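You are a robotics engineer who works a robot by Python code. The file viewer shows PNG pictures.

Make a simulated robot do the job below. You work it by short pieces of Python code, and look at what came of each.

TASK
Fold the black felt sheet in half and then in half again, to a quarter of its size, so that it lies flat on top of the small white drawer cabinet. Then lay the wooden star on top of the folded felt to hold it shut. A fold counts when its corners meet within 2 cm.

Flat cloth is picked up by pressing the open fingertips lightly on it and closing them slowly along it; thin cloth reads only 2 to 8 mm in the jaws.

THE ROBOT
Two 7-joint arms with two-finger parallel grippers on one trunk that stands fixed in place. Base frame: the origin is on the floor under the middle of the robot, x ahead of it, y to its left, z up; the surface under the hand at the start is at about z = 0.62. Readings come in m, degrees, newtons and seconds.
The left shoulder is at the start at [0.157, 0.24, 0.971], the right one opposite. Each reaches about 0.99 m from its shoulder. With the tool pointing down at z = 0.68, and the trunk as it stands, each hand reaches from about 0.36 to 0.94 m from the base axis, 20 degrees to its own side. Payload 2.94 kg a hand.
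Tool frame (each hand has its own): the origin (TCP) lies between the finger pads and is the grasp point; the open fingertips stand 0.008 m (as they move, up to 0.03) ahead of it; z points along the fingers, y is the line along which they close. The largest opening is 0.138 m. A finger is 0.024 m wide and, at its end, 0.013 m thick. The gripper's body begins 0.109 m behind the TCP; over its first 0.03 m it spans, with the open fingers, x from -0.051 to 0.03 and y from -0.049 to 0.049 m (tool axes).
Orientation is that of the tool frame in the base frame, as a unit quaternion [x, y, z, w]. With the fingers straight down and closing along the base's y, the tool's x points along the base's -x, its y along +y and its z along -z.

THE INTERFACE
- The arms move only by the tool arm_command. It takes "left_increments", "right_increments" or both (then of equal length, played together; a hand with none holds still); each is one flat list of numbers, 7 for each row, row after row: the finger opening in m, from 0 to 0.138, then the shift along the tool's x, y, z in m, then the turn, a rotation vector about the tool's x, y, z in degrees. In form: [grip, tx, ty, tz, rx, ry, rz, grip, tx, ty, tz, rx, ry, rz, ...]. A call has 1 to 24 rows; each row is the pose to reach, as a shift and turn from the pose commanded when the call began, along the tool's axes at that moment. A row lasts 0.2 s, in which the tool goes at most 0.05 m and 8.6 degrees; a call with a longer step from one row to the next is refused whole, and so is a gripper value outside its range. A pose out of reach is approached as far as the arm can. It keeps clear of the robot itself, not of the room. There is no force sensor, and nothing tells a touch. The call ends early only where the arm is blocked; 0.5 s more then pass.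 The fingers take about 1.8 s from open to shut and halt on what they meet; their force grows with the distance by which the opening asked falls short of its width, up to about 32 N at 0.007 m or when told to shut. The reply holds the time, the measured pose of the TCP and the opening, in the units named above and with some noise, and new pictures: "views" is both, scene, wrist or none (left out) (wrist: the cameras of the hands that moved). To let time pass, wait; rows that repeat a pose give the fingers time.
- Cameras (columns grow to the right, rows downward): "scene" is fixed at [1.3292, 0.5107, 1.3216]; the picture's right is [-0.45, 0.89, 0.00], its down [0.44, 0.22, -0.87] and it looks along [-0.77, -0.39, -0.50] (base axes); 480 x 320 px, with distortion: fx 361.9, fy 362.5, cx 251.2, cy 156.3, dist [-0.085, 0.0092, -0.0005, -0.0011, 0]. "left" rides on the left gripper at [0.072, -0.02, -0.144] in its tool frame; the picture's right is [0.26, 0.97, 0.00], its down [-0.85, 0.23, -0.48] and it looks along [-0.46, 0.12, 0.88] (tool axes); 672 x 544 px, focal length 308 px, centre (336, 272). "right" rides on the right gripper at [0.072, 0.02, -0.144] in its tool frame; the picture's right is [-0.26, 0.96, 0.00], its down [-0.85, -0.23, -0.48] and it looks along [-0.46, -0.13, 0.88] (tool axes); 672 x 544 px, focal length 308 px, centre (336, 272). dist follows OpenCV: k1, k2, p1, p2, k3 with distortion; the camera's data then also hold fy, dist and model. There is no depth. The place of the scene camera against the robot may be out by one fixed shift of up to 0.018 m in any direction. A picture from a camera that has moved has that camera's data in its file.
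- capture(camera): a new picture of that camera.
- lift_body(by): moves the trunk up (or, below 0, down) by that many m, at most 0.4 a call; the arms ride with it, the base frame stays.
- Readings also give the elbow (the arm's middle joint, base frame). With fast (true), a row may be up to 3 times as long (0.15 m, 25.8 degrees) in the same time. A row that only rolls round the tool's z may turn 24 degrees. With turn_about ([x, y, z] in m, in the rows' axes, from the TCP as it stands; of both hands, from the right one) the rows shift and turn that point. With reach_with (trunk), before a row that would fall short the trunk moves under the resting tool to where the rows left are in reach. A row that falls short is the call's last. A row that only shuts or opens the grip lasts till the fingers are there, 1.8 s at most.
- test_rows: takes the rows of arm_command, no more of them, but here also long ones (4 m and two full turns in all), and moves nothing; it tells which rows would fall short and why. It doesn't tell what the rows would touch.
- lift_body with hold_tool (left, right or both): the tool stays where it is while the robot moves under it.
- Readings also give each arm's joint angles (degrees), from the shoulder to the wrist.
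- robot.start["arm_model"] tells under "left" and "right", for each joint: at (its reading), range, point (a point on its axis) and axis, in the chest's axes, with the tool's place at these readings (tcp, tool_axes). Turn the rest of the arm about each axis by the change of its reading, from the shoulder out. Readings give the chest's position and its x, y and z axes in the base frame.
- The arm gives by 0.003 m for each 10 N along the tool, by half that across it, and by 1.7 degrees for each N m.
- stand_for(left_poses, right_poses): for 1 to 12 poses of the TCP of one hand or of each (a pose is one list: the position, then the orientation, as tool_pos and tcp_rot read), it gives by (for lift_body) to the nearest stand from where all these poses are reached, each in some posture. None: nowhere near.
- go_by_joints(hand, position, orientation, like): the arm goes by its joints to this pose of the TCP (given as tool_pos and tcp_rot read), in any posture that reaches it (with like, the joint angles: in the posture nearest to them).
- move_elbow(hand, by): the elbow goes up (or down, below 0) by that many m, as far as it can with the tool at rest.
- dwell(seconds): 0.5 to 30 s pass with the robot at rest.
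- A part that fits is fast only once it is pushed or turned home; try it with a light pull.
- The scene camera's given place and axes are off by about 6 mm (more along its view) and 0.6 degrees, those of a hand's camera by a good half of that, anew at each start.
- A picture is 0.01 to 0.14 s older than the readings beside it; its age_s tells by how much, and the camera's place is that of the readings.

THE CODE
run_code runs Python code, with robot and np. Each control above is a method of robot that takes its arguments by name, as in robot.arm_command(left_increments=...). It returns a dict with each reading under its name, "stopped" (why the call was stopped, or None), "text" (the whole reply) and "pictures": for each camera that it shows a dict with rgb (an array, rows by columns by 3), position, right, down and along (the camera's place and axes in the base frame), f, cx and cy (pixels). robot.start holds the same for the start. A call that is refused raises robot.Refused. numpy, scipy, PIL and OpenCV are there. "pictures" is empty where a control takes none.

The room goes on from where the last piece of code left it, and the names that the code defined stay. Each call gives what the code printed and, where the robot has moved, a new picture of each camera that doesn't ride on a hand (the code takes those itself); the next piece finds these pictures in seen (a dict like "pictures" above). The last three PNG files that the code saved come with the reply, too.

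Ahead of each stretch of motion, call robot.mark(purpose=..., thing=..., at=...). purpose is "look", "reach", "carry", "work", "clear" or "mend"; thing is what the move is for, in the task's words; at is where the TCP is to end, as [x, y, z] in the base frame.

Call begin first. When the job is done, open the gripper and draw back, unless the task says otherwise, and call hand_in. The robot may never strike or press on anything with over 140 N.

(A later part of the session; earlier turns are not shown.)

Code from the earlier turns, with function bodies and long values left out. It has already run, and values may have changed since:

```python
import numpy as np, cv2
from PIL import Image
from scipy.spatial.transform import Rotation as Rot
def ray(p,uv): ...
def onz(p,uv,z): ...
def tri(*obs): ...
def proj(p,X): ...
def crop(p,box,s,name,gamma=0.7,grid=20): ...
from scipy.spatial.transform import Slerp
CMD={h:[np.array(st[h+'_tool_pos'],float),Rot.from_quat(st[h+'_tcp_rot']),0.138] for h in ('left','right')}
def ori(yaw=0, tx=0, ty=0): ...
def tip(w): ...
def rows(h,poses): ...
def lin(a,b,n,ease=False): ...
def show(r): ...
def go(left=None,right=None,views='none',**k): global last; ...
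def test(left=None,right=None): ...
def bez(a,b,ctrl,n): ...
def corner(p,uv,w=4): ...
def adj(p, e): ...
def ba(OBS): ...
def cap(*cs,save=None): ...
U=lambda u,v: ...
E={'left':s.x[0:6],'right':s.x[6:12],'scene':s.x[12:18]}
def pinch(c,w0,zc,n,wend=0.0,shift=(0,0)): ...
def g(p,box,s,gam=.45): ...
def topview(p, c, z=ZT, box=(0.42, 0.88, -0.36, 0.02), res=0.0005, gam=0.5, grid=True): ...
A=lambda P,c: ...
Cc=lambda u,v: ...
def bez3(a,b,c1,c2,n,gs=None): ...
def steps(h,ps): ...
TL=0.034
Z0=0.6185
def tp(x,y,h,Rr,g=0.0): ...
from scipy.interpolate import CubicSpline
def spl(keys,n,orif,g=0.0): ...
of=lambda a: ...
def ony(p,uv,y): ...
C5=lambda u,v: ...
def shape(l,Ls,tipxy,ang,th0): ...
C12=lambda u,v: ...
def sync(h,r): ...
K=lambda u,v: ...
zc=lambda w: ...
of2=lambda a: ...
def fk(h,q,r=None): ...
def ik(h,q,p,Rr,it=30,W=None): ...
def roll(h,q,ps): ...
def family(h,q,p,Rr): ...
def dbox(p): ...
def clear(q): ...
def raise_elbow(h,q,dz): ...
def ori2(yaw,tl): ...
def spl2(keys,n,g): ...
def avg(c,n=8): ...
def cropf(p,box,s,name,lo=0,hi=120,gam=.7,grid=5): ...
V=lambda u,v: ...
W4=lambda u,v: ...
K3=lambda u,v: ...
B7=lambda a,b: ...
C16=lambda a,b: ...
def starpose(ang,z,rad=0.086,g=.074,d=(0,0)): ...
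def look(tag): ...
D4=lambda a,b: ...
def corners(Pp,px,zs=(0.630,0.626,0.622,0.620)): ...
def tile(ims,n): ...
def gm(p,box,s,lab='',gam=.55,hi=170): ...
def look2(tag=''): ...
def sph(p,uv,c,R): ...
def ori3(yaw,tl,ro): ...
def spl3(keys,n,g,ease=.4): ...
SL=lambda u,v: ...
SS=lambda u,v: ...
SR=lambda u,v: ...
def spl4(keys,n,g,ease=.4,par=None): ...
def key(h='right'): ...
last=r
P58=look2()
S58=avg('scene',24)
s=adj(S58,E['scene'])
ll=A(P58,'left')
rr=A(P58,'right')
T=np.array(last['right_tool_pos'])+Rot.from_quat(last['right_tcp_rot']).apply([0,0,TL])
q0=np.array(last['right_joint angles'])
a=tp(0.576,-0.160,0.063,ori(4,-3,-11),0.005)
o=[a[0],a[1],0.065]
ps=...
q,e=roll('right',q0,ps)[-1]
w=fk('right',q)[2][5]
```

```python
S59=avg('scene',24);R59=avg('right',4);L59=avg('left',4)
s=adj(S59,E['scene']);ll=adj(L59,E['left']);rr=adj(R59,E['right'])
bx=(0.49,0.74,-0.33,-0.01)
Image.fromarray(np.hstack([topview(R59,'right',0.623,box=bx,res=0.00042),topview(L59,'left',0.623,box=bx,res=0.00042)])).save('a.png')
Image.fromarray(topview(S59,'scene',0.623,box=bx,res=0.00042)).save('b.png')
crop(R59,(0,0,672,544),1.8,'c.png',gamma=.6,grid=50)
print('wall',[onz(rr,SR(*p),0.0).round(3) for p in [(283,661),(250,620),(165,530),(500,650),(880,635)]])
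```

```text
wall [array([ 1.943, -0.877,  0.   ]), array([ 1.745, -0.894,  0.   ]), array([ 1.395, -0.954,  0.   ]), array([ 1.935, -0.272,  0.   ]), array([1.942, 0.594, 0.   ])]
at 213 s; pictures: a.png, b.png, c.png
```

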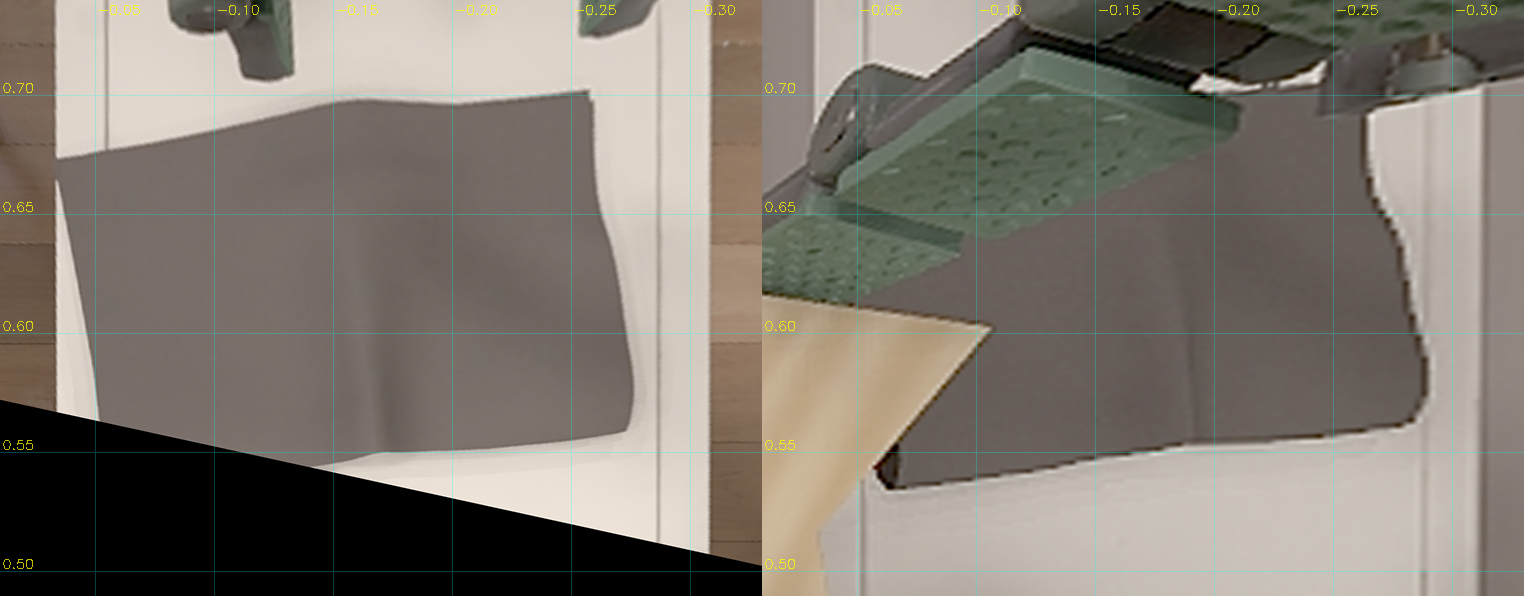

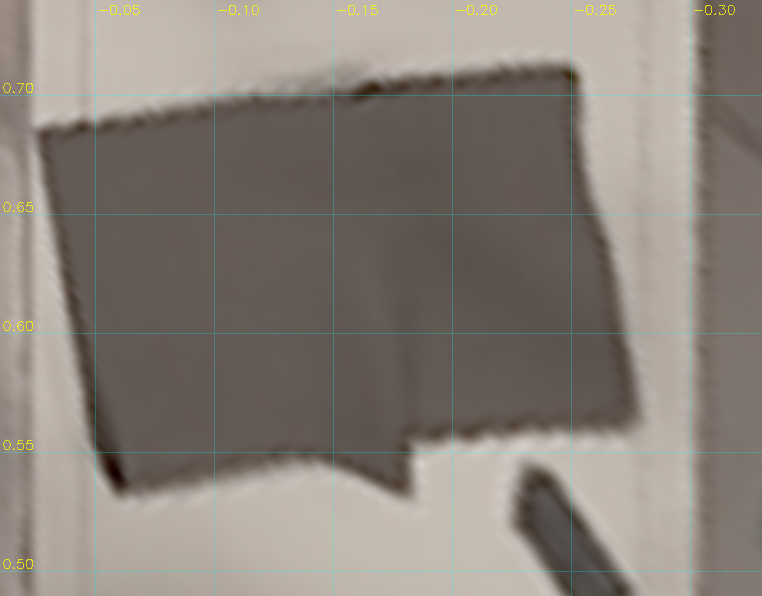

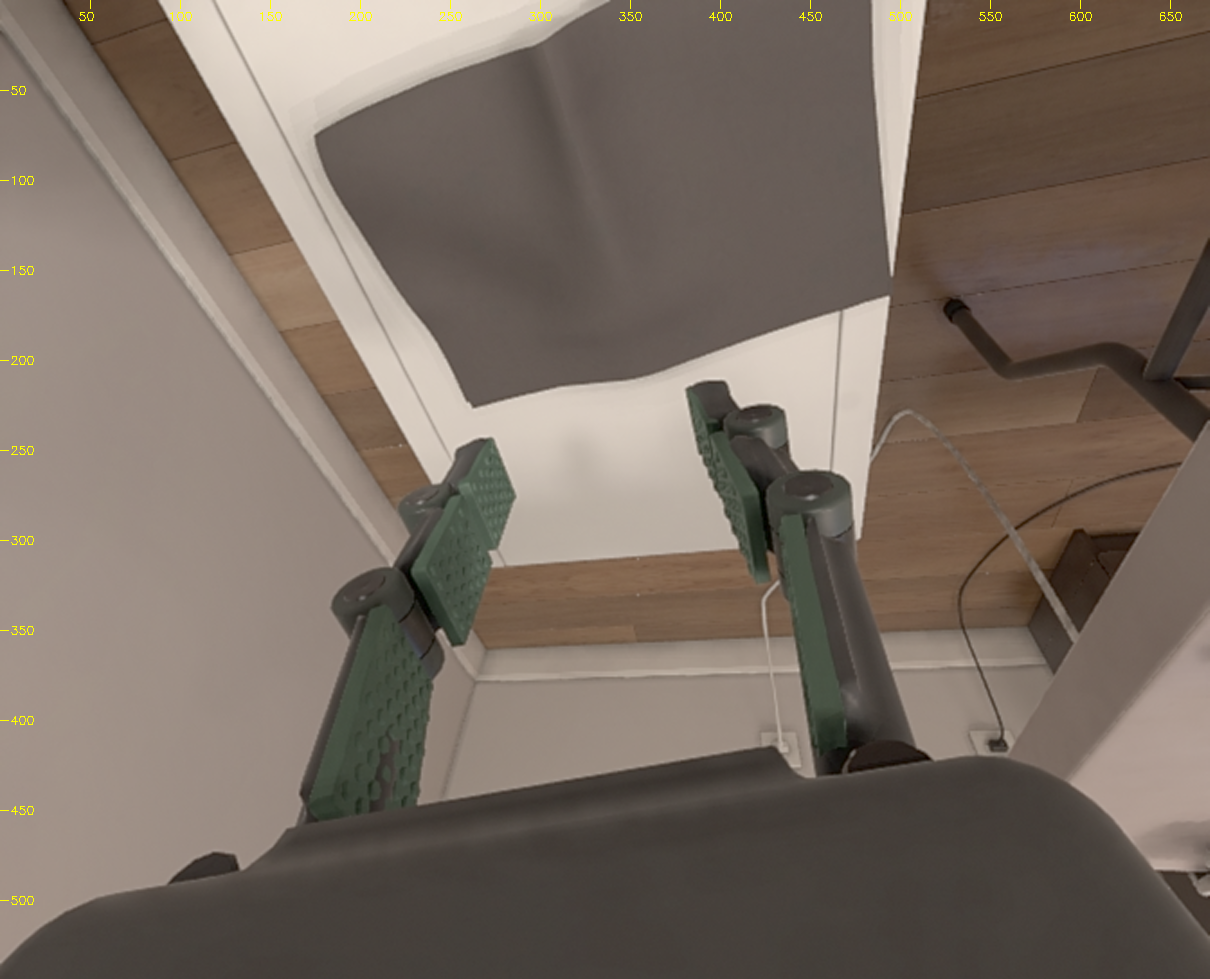

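```python
q0=np.array(last['right_joint angles'])
def chain(q,way,n=8):
    out=[];prev=[fk('right',q)[0],CMD['right'][1],0]
    prev=list(CMD['right'])
    for w in way:
        ps=lin(prev,w,n);rs=roll('right',q,ps);q=rs[-1][0].astype(float);q=ik('right',q,w[0],w[1]);prev=w
        Q=np.array([r_[0] for r_ in rs]);pts=fk('right',q)[2]
        print(q.round(0),'elb',pts[3].round(3),'wr',pts[5].round(3),'clear %.3f'%min(clear(x) for x in Q),'J5max',Q[:,4].max(),'sum %.2f'%(0.953+pts[3][0]+pts[5][0]))
    return q
for dz in (0,-0.05):
  for tl,yaw,x in [(61,7,0.65),(61,14,0.64),(68,14,0.64)]:
    print('--',dz,tl,yaw,x)
    q=q0
    if dz: 
        p_,R_,pts,_=fk('right',q0);q=q0.copy()
        for k in range(200):
            x_,Rx,pts2,ax=fk('right',q)
            if pts2[3][2]<=pts[3][2]+dz: break
            J=np.vstack([np.cross(ax,x_-pts2).T,ax.T]);n_=np.linalg.svd(J)[2][-1]
            if fk('right',q+n_)[2][3][2]>pts2[3][2]: n_=-n_
            q=ik('right',q+1.5*n_,p_,R_)
    chain(q,[tp(0.555,-0.16,0.0,ori(7)),tp(0.555,-0.235,0.0,ori(7)),tp(0.62,-0.36,0.06,ori2(yaw,45)),tp(x,-0.316,0.002,ori2(yaw,tl)),tp(x,-0.27,0.23,ori2(yaw,45)),tp(x,-0.16,0.12,ori2(yaw,55)),tp(x,-0.26,0.02,ori2(yaw,tl))])
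```

```text
-- 0 61 7 0.65
[100.  67. -91. 131.  85. -72.  79.] elb [ 0.437 -0.481  1.019] wr [ 0.555 -0.16   0.909] clear 0.109 J5max 86.0 sum 1.95
[ 98.  78. -92. 133.  85. -70.  70.] elb [ 0.387 -0.529  1.03 ] wr [ 0.555 -0.235  0.909] clear 0.100 J5max 85.0 sum 1.90
[ 85.  89. -80.  86. 147. -73.  -6.] elb [ 0.316 -0.576  1.02 ] wr [ 0.645 -0.564  0.884] clear 0.084 J5max 147.0 sum 1.91
[ 75.  74. -76.  65. 160. -80. -19.] elb [ 0.374 -0.543  0.938] wr [ 0.681 -0.569  0.762] clear 0.046 J5max 160.0 sum 2.01
[103.  89. -76.  91. 147. -79.  16.] elb [ 0.329 -0.559  1.071] wr [ 0.675 -0.474  1.054] clear 0.057 J5max 159.0 sum 1.96
[ 92.  79. -78.  96. 152. -60.   9.] elb [ 0.374 -0.541  1.017] wr [ 0.679 -0.397  0.905] clear 0.091 J5max 152.0 sum 2.01
[ 77.  75. -76.  76. 159. -72. -13.] elb [ 0.372 -0.545  0.951] wr [ 0.681 -0.513  0.78 ] clear 0.052 J5max 159.0 sum 2.01
-- 0 61 14 0.64
[100.  67. -91. 131.  85. -72.  79.] elb [ 0.437 -0.481  1.019] wr [ 0.555 -0.16   0.909] clear 0.109 J5max 86.0 sum 1.95
[ 98.  78. -92. 133.  85. -70.  70.] elb [ 0.387 -0.529  1.03 ] wr [ 0.555 -0.235  0.909] clear 0.100 J5max 85.0 sum 1.90
[ 86.  85. -80.  81. 146. -79. -10.] elb [ 0.337 -0.566  1.012] wr [ 0.67  -0.56   0.884] clear 0.084 J5max 146.0 sum 1.96
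[ 76.  70. -77.  60. 157. -87. -22.] elb [ 0.391 -0.528  0.931] wr [ 0.702 -0.563  0.762] clear 0.045 J5max 157.0 sum 2.05
[103.  86. -76.  88. 148. -84.  11.] elb [ 0.343 -0.551  1.069] wr [ 0.69  -0.47   1.054] clear 0.056 J5max 157.0 sum 1.99
[ 92.  77. -78.  92. 152. -67.   5.] elb [ 0.388 -0.531  1.012] wr [ 0.698 -0.391  0.905] clear 0.090 J5max 152.0 sum 2.04
[ 78.  72. -76.  71. 157. -79. -16.] elb [ 0.388 -0.532  0.945] wr [ 0.702 -0.507  0.78 ] clear 0.052 J5max 157.0 sum 2.04
-- 0 68 14 0.64
[100.  67. -91. 131.  85. -72.  79.] elb [ 0.437 -0.481  1.019] wr [ 0.555 -0.16   0.909] clear 0.109 J5max 86.0 sum 1.95
[ 98.  78. -92. 133.  85. -70.  70.] elb [ 0.387 -0.529  1.03 ] wr [ 0.555 -0.235  0.909] clear 0.100 J5max 85.0 sum 1.90
[ 86.  85. -80.  81. 146. -79. -10.] elb [ 0.337 -0.566  1.012] wr [ 0.67  -0.56   0.884] clear 0.084 J5max 146.0 sum 1.96
[ 74.  66. -74.  50. 161. -95. -25.] elb [ 0.403 -0.512  0.904] wr [ 0.705 -0.578  0.73 ] clear 0.038 J5max 161.0 sum 2.06
[103.  86. -76.  88. 148. -84.  11.] elb [ 0.343 -0.551  1.069] wr [ 0.69  -0.47   1.054] clear 0.049 J5max 161.0 sum 1.99
[ 92.  77. -78.  92. 152. -67.   5.] elb [ 0.388 -0.531  1.012] wr [ 0.698 -0.391  0.905] clear 0.090 J5max 152.0 sum 2.04
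[ 75.  69. -74.  63. 162. -86. -20.] elb [ 0.396 -0.523  0.921] wr [ 0.705 -0.522  0.748] clear 0.042 J5max 162.0 sum 2.05
-- -0.05 61 7 0.65
[ 88.  66. -77. 131.  82. -81.  78.] elb [ 0.431 -0.492  0.968] wr [ 0.555 -0.16   0.909] clear 0.081 J5max 83.0 sum 1.94
[ 85.  77. -76. 133.  83. -78.  69.] elb [ 0.38  -0.539  0.985] wr [ 0.555 -0.235  0.909] clear 0.075 J5max 83.0 sum 1.89
[ 73.  89. -64.  87. 142. -75.  -2.] elb [ 0.307 -0.584  0.996] wr [ 0.645 -0.564  0.884] clear 0.054 J5max 142.0 sum 1.90
[ 66.  73. -61.  67. 151. -82. -14.] elb [ 0.359 -0.55   0.912] wr [ 0.681 -0.569  0.762] clear 0.026 J5max 151.0 sum 1.99
[ 90.  87. -59.  92. 142. -82.  21.] elb [ 0.33  -0.565  1.041] wr [ 0.675 -0.474  1.054] clear 0.039 J5max 151.0 sum 1.96
[ 80.  78. -62.  98. 143. -63.  16.] elb [ 0.366 -0.55   0.979] wr [ 0.679 -0.397  0.905] clear 0.068 J5max 143.0 sum 2.00
[ 67.  74. -60.  77. 150. -74.  -7.] elb [ 0.357 -0.553  0.921] wr [ 0.681 -0.513  0.78 ] clear 0.030 J5max 150.0 sum 1.99
-- -0.05 61 14 0.64
[ 88.  66. -77. 131.  82. -81.  78.] elb [ 0.431 -0.492  0.968] wr [ 0.555 -0.16   0.909] clear 0.081 J5max 83.0 sum 1.94
[ 85.  77. -76. 133.  83. -78.  69.] elb [ 0.38  -0.539  0.985] wr [ 0.555 -0.235  0.909] clear 0.075 J5max 83.0 sum 1.89
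[ 74.  85. -63.  82. 140. -82.  -6.] elb [ 0.328 -0.574  0.984] wr [ 0.67  -0.56   0.884] clear 0.058 J5max 140.0 sum 1.95
[ 68.  70. -61.  62. 148. -89. -16.] elb [ 0.377 -0.535  0.905] wr [ 0.702 -0.563  0.762] clear 0.026 J5max 148.0 sum 2.03
[ 91.  85. -59.  89. 142. -88.  16.] elb [ 0.345 -0.558  1.037] wr [ 0.69  -0.47   1.054] clear 0.036 J5max 148.0 sum 1.99
[ 81.  75. -61.  94. 144. -70.  11.] elb [ 0.381 -0.539  0.973] wr [ 0.698 -0.391  0.905] clear 0.068 J5max 144.0 sum 2.03
[ 69.  71. -60.  73. 148. -82. -10.] elb [ 0.373 -0.54   0.914] wr [ 0.702 -0.507  0.78 ] clear 0.031 J5max 148.0 sum 2.03
-- -0.05 68 14 0.64
[ 88.  66. -77. 131.  82. -81.  78.] elb [ 0.431 -0.492  0.968] wr [ 0.555 -0.16   0.909] clear 0.081 J5max 83.0 sum 1.94
[ 85.  77. -76. 133.  83. -78.  69.] elb [ 0.38  -0.539  0.985] wr [ 0.555 -0.235  0.909] clear 0.075 J5max 83.0 sum 1.89
[ 74.  85. -63.  82. 140. -82.  -6.] elb [ 0.328 -0.574  0.984] wr [ 0.67  -0.56   0.884] clear 0.058 J5max 140.0 sum 1.95
[ 67.  65. -59.  52. 152. -96. -20.] elb [ 0.389 -0.519  0.882] wr [ 0.705 -0.578  0.73 ] clear 0.021 J5max 152.0 sum 2.05
[ 91.  85. -60.  89. 143. -87.  16.] elb [ 0.344 -0.558  1.039] wr [ 0.69  -0.47   1.054] clear 0.030 J5max 152.0 sum 1.99
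[ 81.  75. -62.  93. 144. -70.  11.] elb [ 0.381 -0.539  0.974] wr [ 0.698 -0.391  0.905] clear 0.067 J5max 144.0 sum 2.03
[ 67.  68. -58.  65. 153. -87. -14.] elb [ 0.38  -0.529  0.892] wr [ 0.705 -0.522  0.748] clear 0.022 J5max 153.0 sum 2.04
at 213 s; pictures: none, as the robot has not moved
```

```python
Rs=ori(6.5);w=0.11
up=[np.array([0.5555,-0.152,0.672]),Rs,w];dn=[np.array([0.5555,-0.152,zc(w)]),Rs,w]
print(zc(w))
c=list(CMD['right']);ps=[]
sl=Slerp([0,1],Rot.concatenate([c[1],Rs]))
for i in range(1,13):
    t=i/12;t=0.5*t+0.5*(0.5-0.5*np.cos(np.pi*t));t=1-(1-t)**1.35
    p=(1-t)**2*c[0]+2*t*(1-t)*np.array([0.5555,-0.152,0.745])+t*t*dn[0]
    ps.append([p,sl(min(1,t*1.35)),w])
print(steps('right',ps),np.round([p[0] for p in ps[-6:]],4))
robot.mark(purpose='reach',thing='black felt sheet (first fold, to crease and slide it)',at=dn[0].round(3).tolist())
r=go(right=ps)
P60=look2()
```

```text
0.640332858899499
(np.float64(0.01852601998764486), np.float64(2.503017354611467)) [[ 0.5629 -0.152   0.6931]
 [ 0.5588 -0.152   0.677 ]
 [ 0.5567 -0.152   0.6628]
 [ 0.5558 -0.152   0.6516]
 [ 0.5555 -0.152   0.644 ]
 [ 0.5555 -0.152   0.6403]]
t 216.4 stopped None
left [0.5226 0.1096 0.8587] err [-2.4 -0.4 -1.3] rot err [ 0.2 -0.  -0.4] grip 0.0813 J [117.7, 67.1, -71.3, 130.9, 114.2, -88.9, -14.7] elb [0.4303, 0.4592, 1.1121]
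right [ 0.5552 -0.1512  0.6411] err [-0.3     0.8     0.7671] rot err [ 0.  -0.3 -0.1] grip 0.1101 J [98.7, 65.4, -90.1, 131.0, 82.7, -72.4, 81.4] elb [0.4444, -0.4753, 1.0075]
at 216 s; pictures: scene, a.png, b.png, c.png
```

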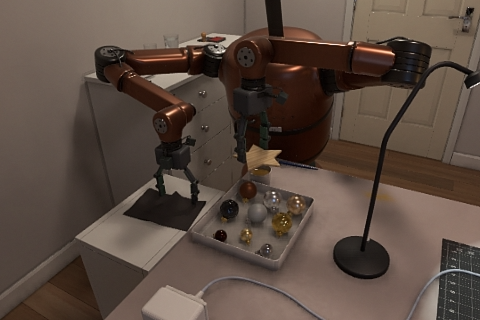

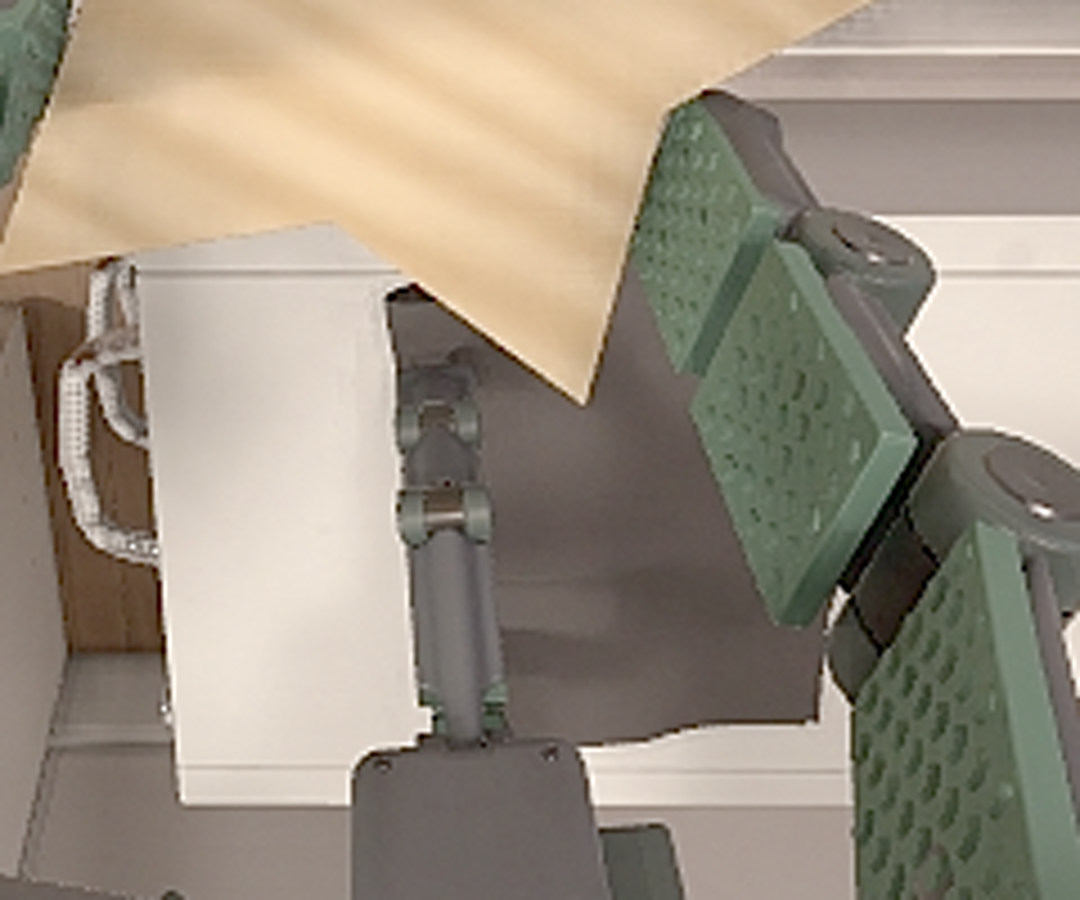

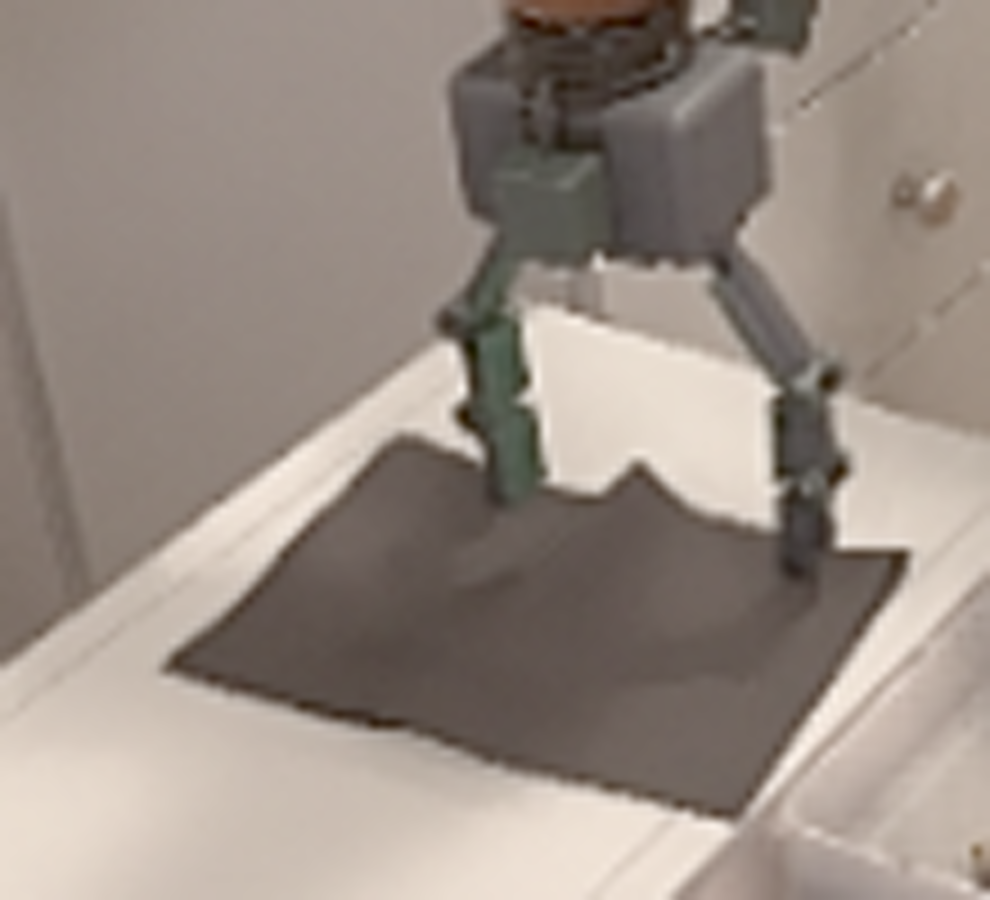

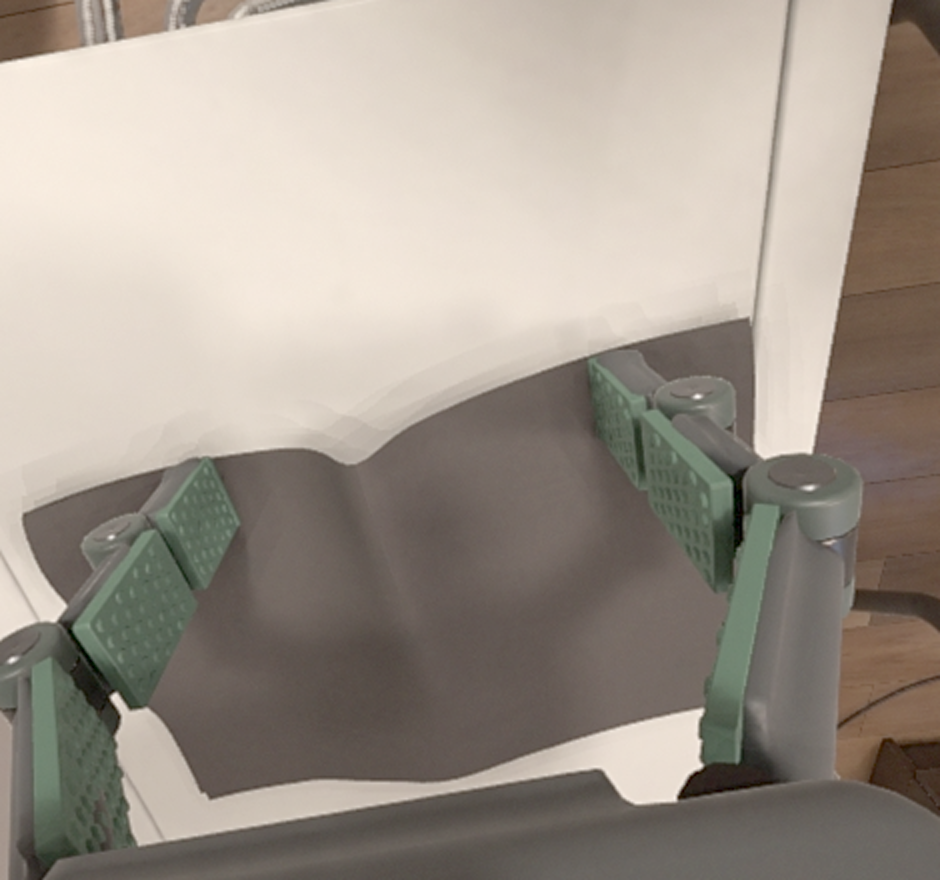

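```python
e_=[dn[0]+[-0.008,-0.082,0],Rs,w]
ps=lin(CMD['right'],e_,9,True)
robot.mark(purpose='work',thing='black felt sheet (slide its short edge over the side of the cabinet)',at=e_[0].round(3).tolist())
r=go(right=ps)
P61=look2()
Image.fromarray(np.hstack([topview(P61['right'],'right',0.621,box=(0.49,0.74,-0.40,-0.08),res=0.00042),topview(P61['left'],'left',0.621,box=(0.49,0.74,-0.40,-0.08),res=0.00042)])).save('a.png')
```

```text
t 218.7 stopped None
left [0.5227 0.1097 0.8589] err [-2.3 -0.3 -1.1] rot err [ 0.2 -0.  -0.4] grip 0.0813 J [117.6, 67.1, -71.4, 130.9, 114.0, -88.8, -14.7] elb [0.4295, 0.4542, 1.1122]
right [ 0.5465 -0.233   0.6421] err [-1.      1.      1.7671] rot err [ 0.1 -0.2 -0.2] grip 0.1101 J [95.8, 77.7, -91.2, 134.3, 82.2, -69.9, 72.1] elb [0.385, -0.5347, 1.0208]
at 219 s; pictures: scene, b.png, c.png, a.png
```

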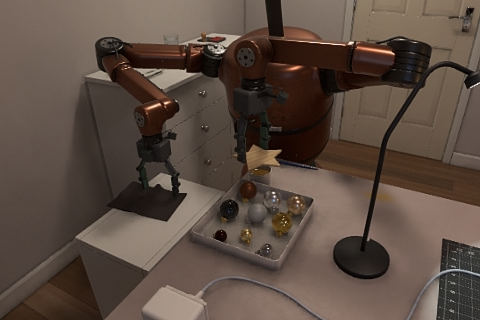

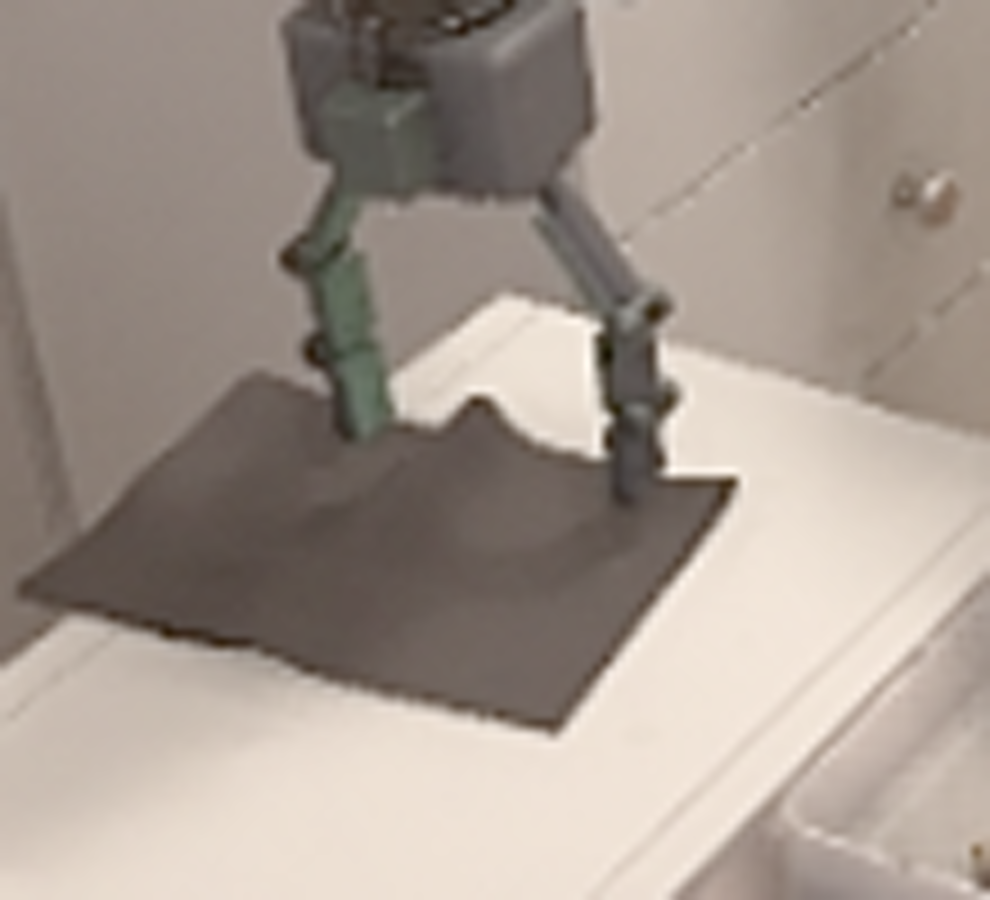

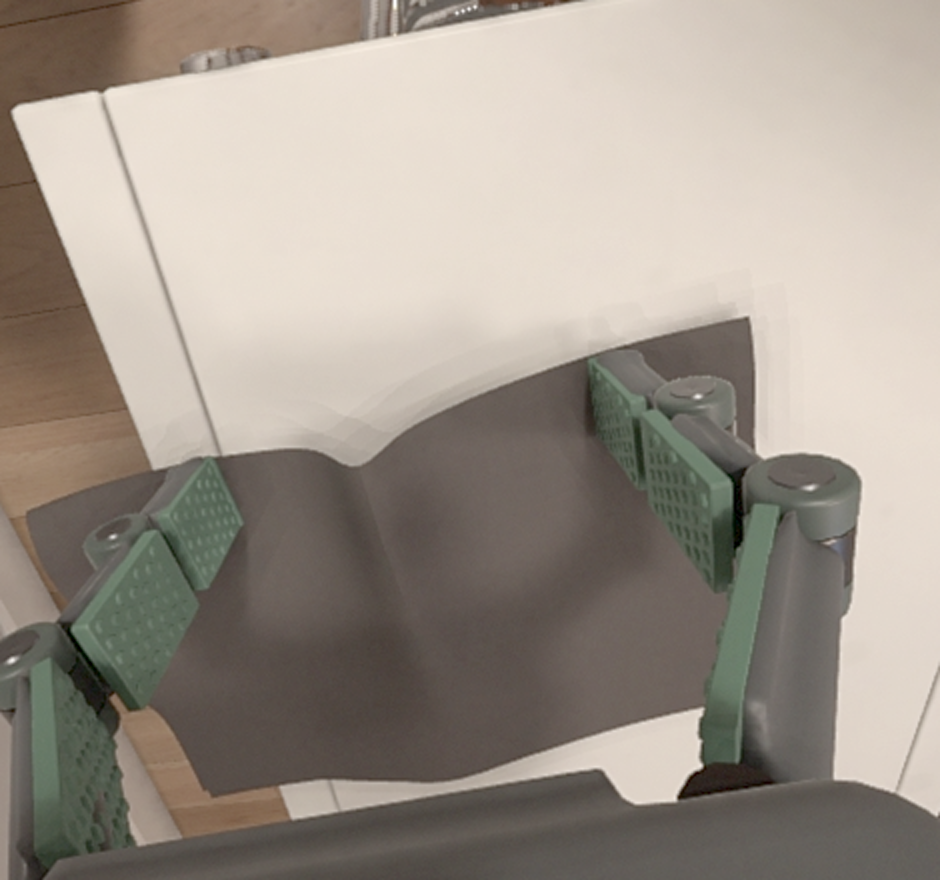

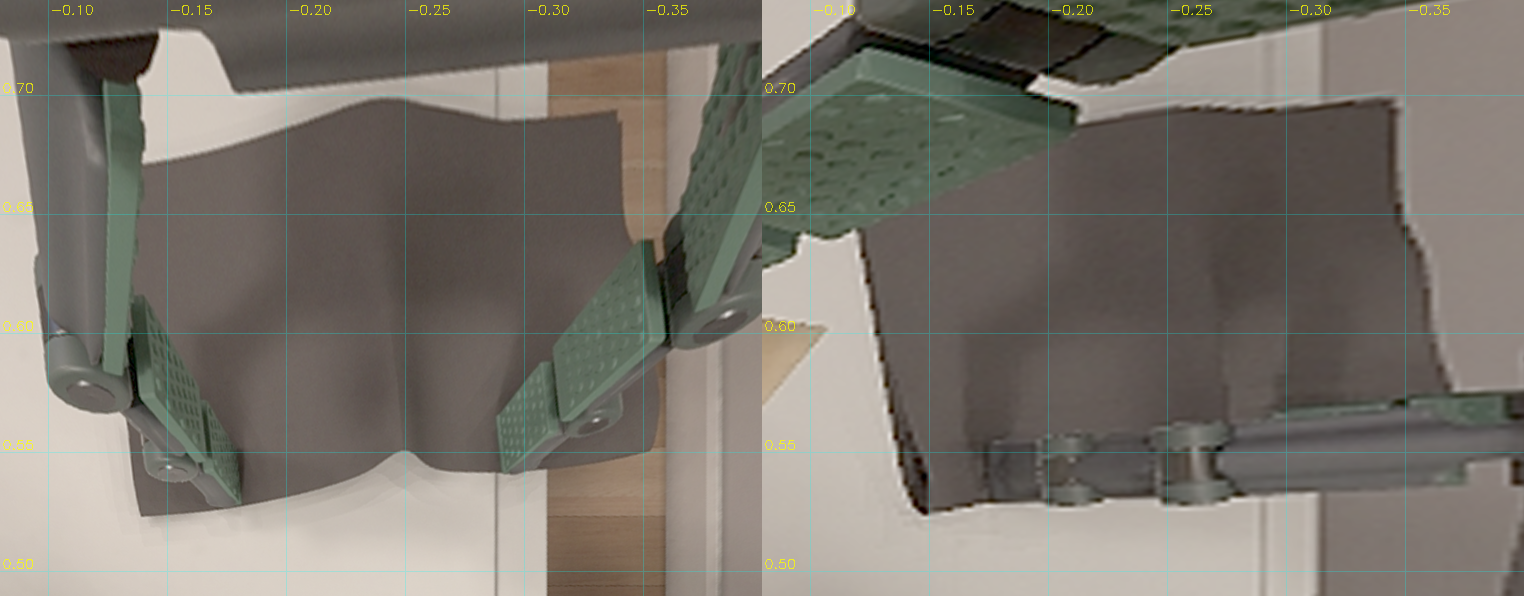

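```python
q0=np.array(last['right_joint angles'])
Rg=ori2(7,62)
G=tp(0.626,-0.321,-0.001,Rg,0.06)
zt=Rg.apply([0,0,1]);PRE=[G[0]-0.06*zt,Rg,0.06]
c=list(CMD['right']);t0=c[0]+c[1].apply([0,0,TL]);t1=PRE[0]+Rg.apply([0,0,TL])
K=np.array([t0,t0+[0.002,-0.003,0.035],[0.585,-0.30,Z0+0.075],[0.625,-0.372,Z0+0.062],t1])
d=np.r_[0,np.cumsum(np.linalg.norm(np.diff(K,axis=0),axis=1))];cs=CubicSpline(d/d[-1],K,bc_type='natural')
sl=Slerp([0,1],Rot.concatenate([c[1],Rg]));ps=[];n=15
for i in range(1,n+1):
    t=i/n;t=0.6*t+0.4*(0.5-0.5*np.cos(np.pi*t));a=np.clip((t-0.13)/0.8,0,1);R_=sl(a)
    ps.append([cs(t)-R_.apply([0,0,TL]),R_,0.11 if t<0.15 else 0.06])
print(steps('right',ps))
for (q,e),p in zip(roll('right',q0,ps),ps):
    lo=p[0]+p[1].apply([0,-(p[2]/2+0.013),tip(p[2])+0.004]);print(q,e,round(clear(q),3),(lo-[0,0,Z0]).round(3))
r=test(right=ps+[G])
```

```text
(np.float64(0.026603147497399168), np.float64(6.340568013877405))
[ 97.  78. -91. 134.  84. -71.  71.] [ 0.384 -0.531  1.026] 0.099 [ 0.555 -0.302  0.011]
[ 98.  79. -90. 134.  86. -72.  71.] [ 0.381 -0.533  1.033] 0.101 [ 0.556 -0.303  0.024]
[ 99.  81. -89. 134.  89. -71.  68.] [ 0.369 -0.54   1.04 ] 0.104 [ 0.555 -0.281  0.027]
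[ 99.  85. -87. 133.  95. -67.  61.] [ 0.347 -0.554  1.047] 0.106 [ 0.559 -0.287  0.036]
[ 98.  89. -85. 130. 102. -64.  52.] [ 0.325 -0.565  1.053] 0.107 [ 0.565 -0.297  0.044]
[ 97.  92. -84. 125. 111. -62.  41.] [ 0.306 -0.574  1.056] 0.108 [ 0.573 -0.31   0.051]
[ 95.  94. -83. 119. 120. -62.  30.] [ 0.294 -0.579  1.056] 0.107 [ 0.583 -0.327  0.055]
[ 93.  95. -82. 111. 130. -63.  18.] [ 0.29  -0.582  1.053] 0.105 [ 0.593 -0.345  0.056]
[ 90.  94. -81. 101. 139. -67.   7.] [ 0.293 -0.582  1.045] 0.1 [ 0.604 -0.364  0.055]
[ 87.  92. -80.  92. 147. -71.  -2.] [ 0.303 -0.58   1.033] 0.092 [ 0.614 -0.38   0.051]
[ 84.  89. -80.  82. 153. -77.  -9.] [ 0.317 -0.576  1.017] 0.081 [ 0.622 -0.392  0.042]
[ 81.  85. -79.  73. 158. -82. -15.] [ 0.332 -0.57   0.997] 0.071 [ 0.627 -0.397  0.03 ]
[ 78.  81. -78.  66. 161. -86. -19.] [ 0.347 -0.562  0.974] 0.063 [ 0.631 -0.398  0.016]
[ 76.  79. -77.  61. 163. -88. -22.] [ 0.356 -0.556  0.959] 0.056 [ 0.633 -0.397  0.002]
[ 75.  77. -77.  60. 162. -88. -22.] [ 0.361 -0.553  0.951] 0.05 [ 0.635 -0.396 -0.01 ]
every row is in reach
at 219 s; pictures: scene
```

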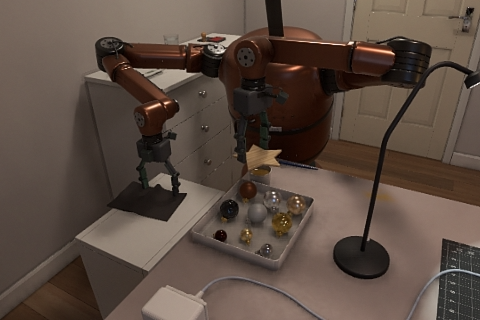

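```python
Rg=ori2(7,60)
G=tp(0.626,-0.321,-0.001,Rg,0.06)
zt=Rg.apply([0,0,1]);PRE=[G[0]-0.055*zt,Rg,0.06]
t1=PRE[0]+Rg.apply([0,0,TL])
K=np.array([t0,t0+[0.002,-0.003,0.035],[0.585,-0.30,Z0+0.075],[0.624,-0.366,Z0+0.062],t1])
d=np.r_[0,np.cumsum(np.linalg.norm(np.diff(K,axis=0),axis=1))];cs=CubicSpline(d/d[-1],K,bc_type='natural')
sl=Slerp([0,1],Rot.concatenate([c[1],Rg]));ps=[];n=14
for i in range(1,n+1):
    t=i/n;t=0.6*t+0.4*(0.5-0.5*np.cos(np.pi*t));a=np.clip((t-0.13)/0.8,0,1);R_=sl(a)
    ps.append([cs(t)-R_.apply([0,0,TL]),R_,0.11 if t<0.15 else 0.06])
print(steps('right',ps))
robot.mark(purpose='reach',thing='black felt sheet (short edge, both layers)',at=G[0].round(3).tolist())
r=go(right=ps)
print('clear',clear(np.array(r['right_joint angles'])))
def look3(sbox=(85,140,215,240),lbox=(260,290,500,490)):
    Lp=avg('left',2);Sp=avg('scene',8);Rp=avg('right',1)
    Image.fromarray(gm(Lp,lbox,4.5)).save('a.png')
    Image.fromarray(gm(Sp,sbox,9)).save('b.png')
    Image.fromarray(gm(Rp,(130,30,600,470),2,hi=220)).save('c.png')
    return dict(left=Lp,scene=Sp,right=Rp)
P62=look3()
```

```text
(np.float64(0.027929375900092666), np.float64(6.552306043175057))
t 222.5 stopped None
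left [0.5229 0.1091 0.8588] err [-2.1 -0.9 -1.2] rot err [ 0.3  0.  -0.4] grip 0.0813 J [117.2, 67.0, -71.6, 130.9, 113.6, -88.6, -14.8] elb [0.4309, 0.4554, 1.1127]
right [ 0.6344 -0.3983  0.6609] err [-0.9932 -0.7983 -1.1   ] rot err [ 0.1  0.2 -0. ] grip 0.06 J [70.8, 78.2, -69.7, 64.1, 156.9, -86.0, -18.5] elb [0.349, -0.5623, 0.9511]
clear 0.044905664670757774
at 223 s; pictures: scene, a.png, b.png, c.png
```

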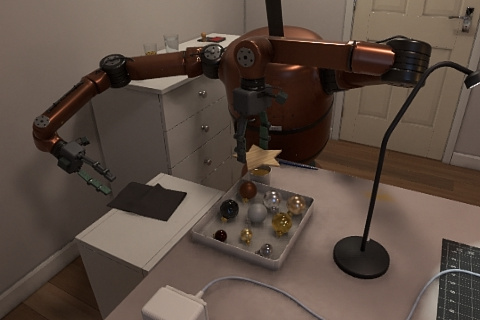

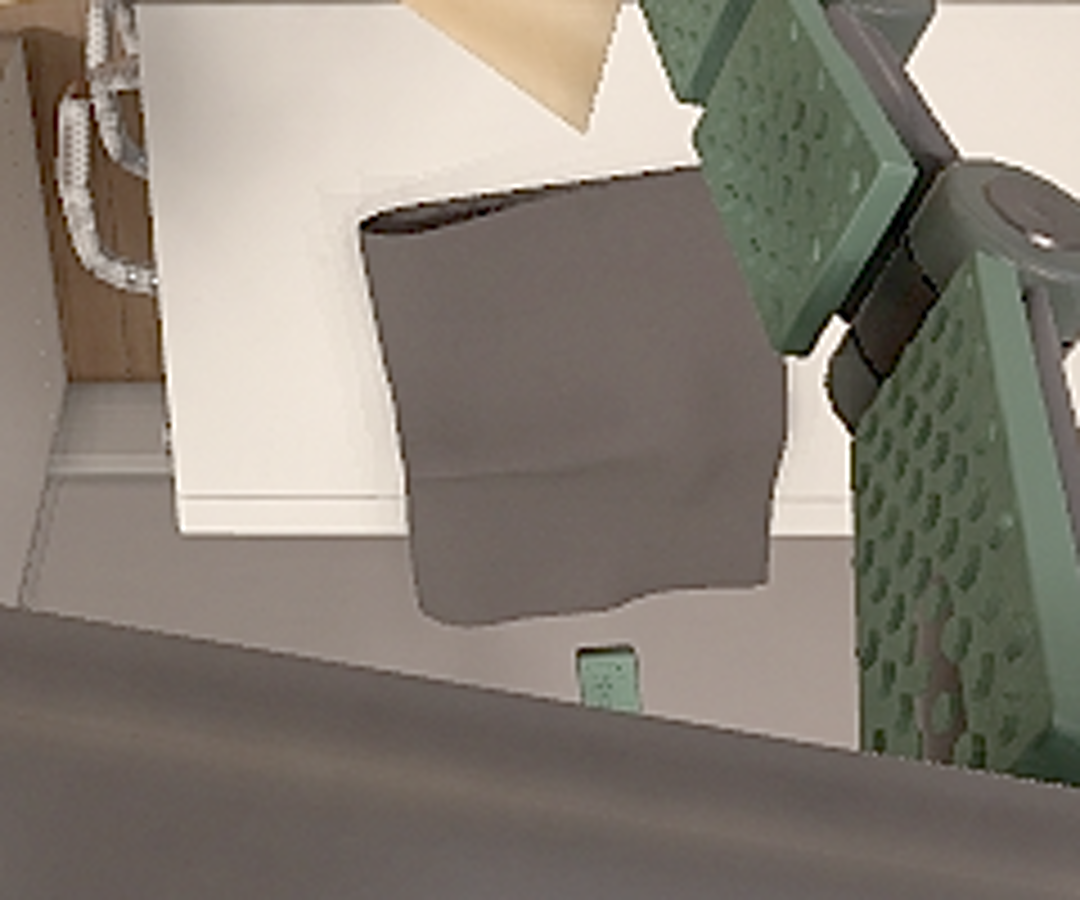

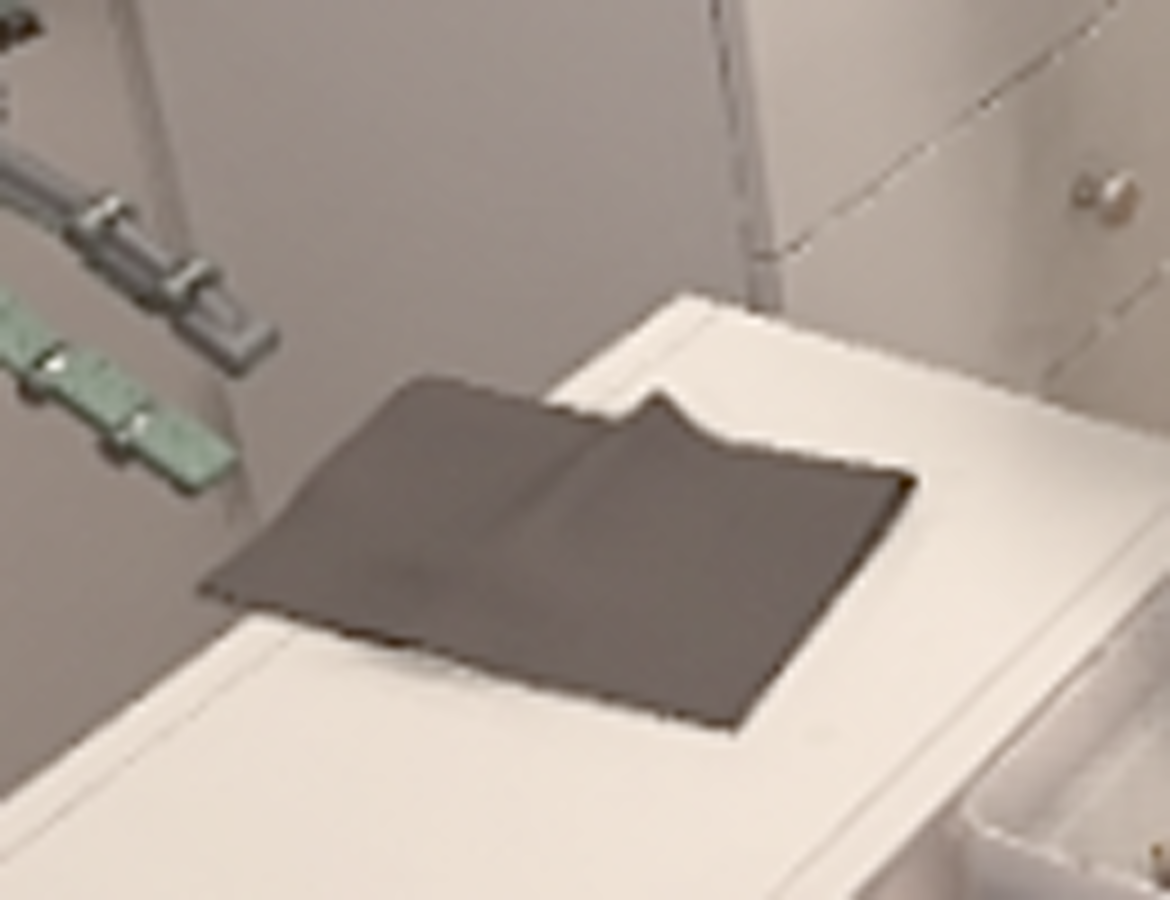

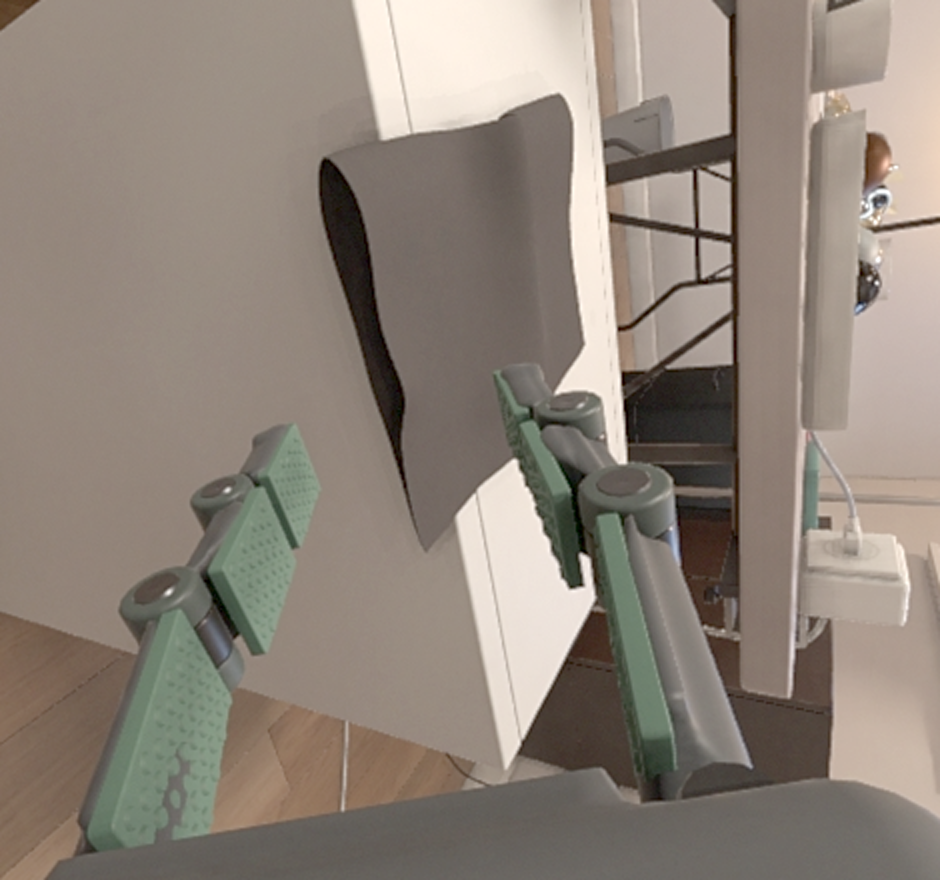

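```python
r2=A(P62,'right');r1=A(P61,'right')
print('corner',tri((r2,SR(427,552)),(r1,SR(207,794))))
print('tube end',tri((r2,SR(324,158)),(r1,SR(28,511))))
def plane(p,a,b):
    o,d1=ray(p,a);_,d2=ray(p,b);n=np.cross(d1,d2);return n/np.linalg.norm(n),o
n1,o1=plane(r1,SR(14,108),SR(150,465));n2,o2=plane(r2,SR(354,2),SR(503,770))
for x in (0.55,0.63,0.7):
    M=np.array([n1[1:],n2[1:]]);b=np.array([n1@o1-n1[0]*x,n2@o2-n2[0]*x]);print('edge',x,np.linalg.solve(M,b))
for uv in [(352,320),(370,385),(390,440)]: print('lower layer edge',onz(r2,SR(*uv),0.617))
print(proj(r2,G[0]+Rg.apply([0,0,0.03])))
```

```text
corner (array([ 0.6941, -0.3411,  0.6203]), [0.0009, 0.0009])
tube end (array([ 0.55  , -0.351 ,  0.6225]), [0.0001, 0.0001])
edge 0.55 [-0.3112  0.6185]
edge 0.63 [-0.3123  0.6189]
edge 0.7 [-0.3132  0.6192]
lower layer edge [ 0.5989 -0.3489  0.617 ]
lower layer edge [ 0.6224 -0.3474  0.617 ]
lower layer edge [ 0.6451 -0.3431  0.617 ]
[[335.1591 218.2663]]
at 223 s; pictures: none, as the robot has not moved
```

```python
ps=lin(CMD['right'],G,5,True)
ps+=[[G[0],Rg,g_] for g_ in (0.02,0.011,0.002)]
r=go(right=ps)
P63=look3()
```

```text
t 236.1 stopped None
left [0.5229 0.1092 0.8588] err [-2.1 -0.8 -1.2] rot err [ 0.2 -0.  -0.4] grip 0.0813 J [117.7, 67.1, -71.3, 130.9, 114.1, -88.8, -14.7] elb [0.4276, 0.4548, 1.1085]
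right [ 0.6293 -0.3495  0.6351] err [-0.2884  0.7254  0.6   ] rot err [0.4 0.3 0.2] grip 0.0042 J [62.0, 77.0, -57.9, 73.5, 150.8, -79.3, -12.9] elb [0.3341, -0.5696, 0.9174]
at 237 s; pictures: scene, a.png, b.png, c.png
```

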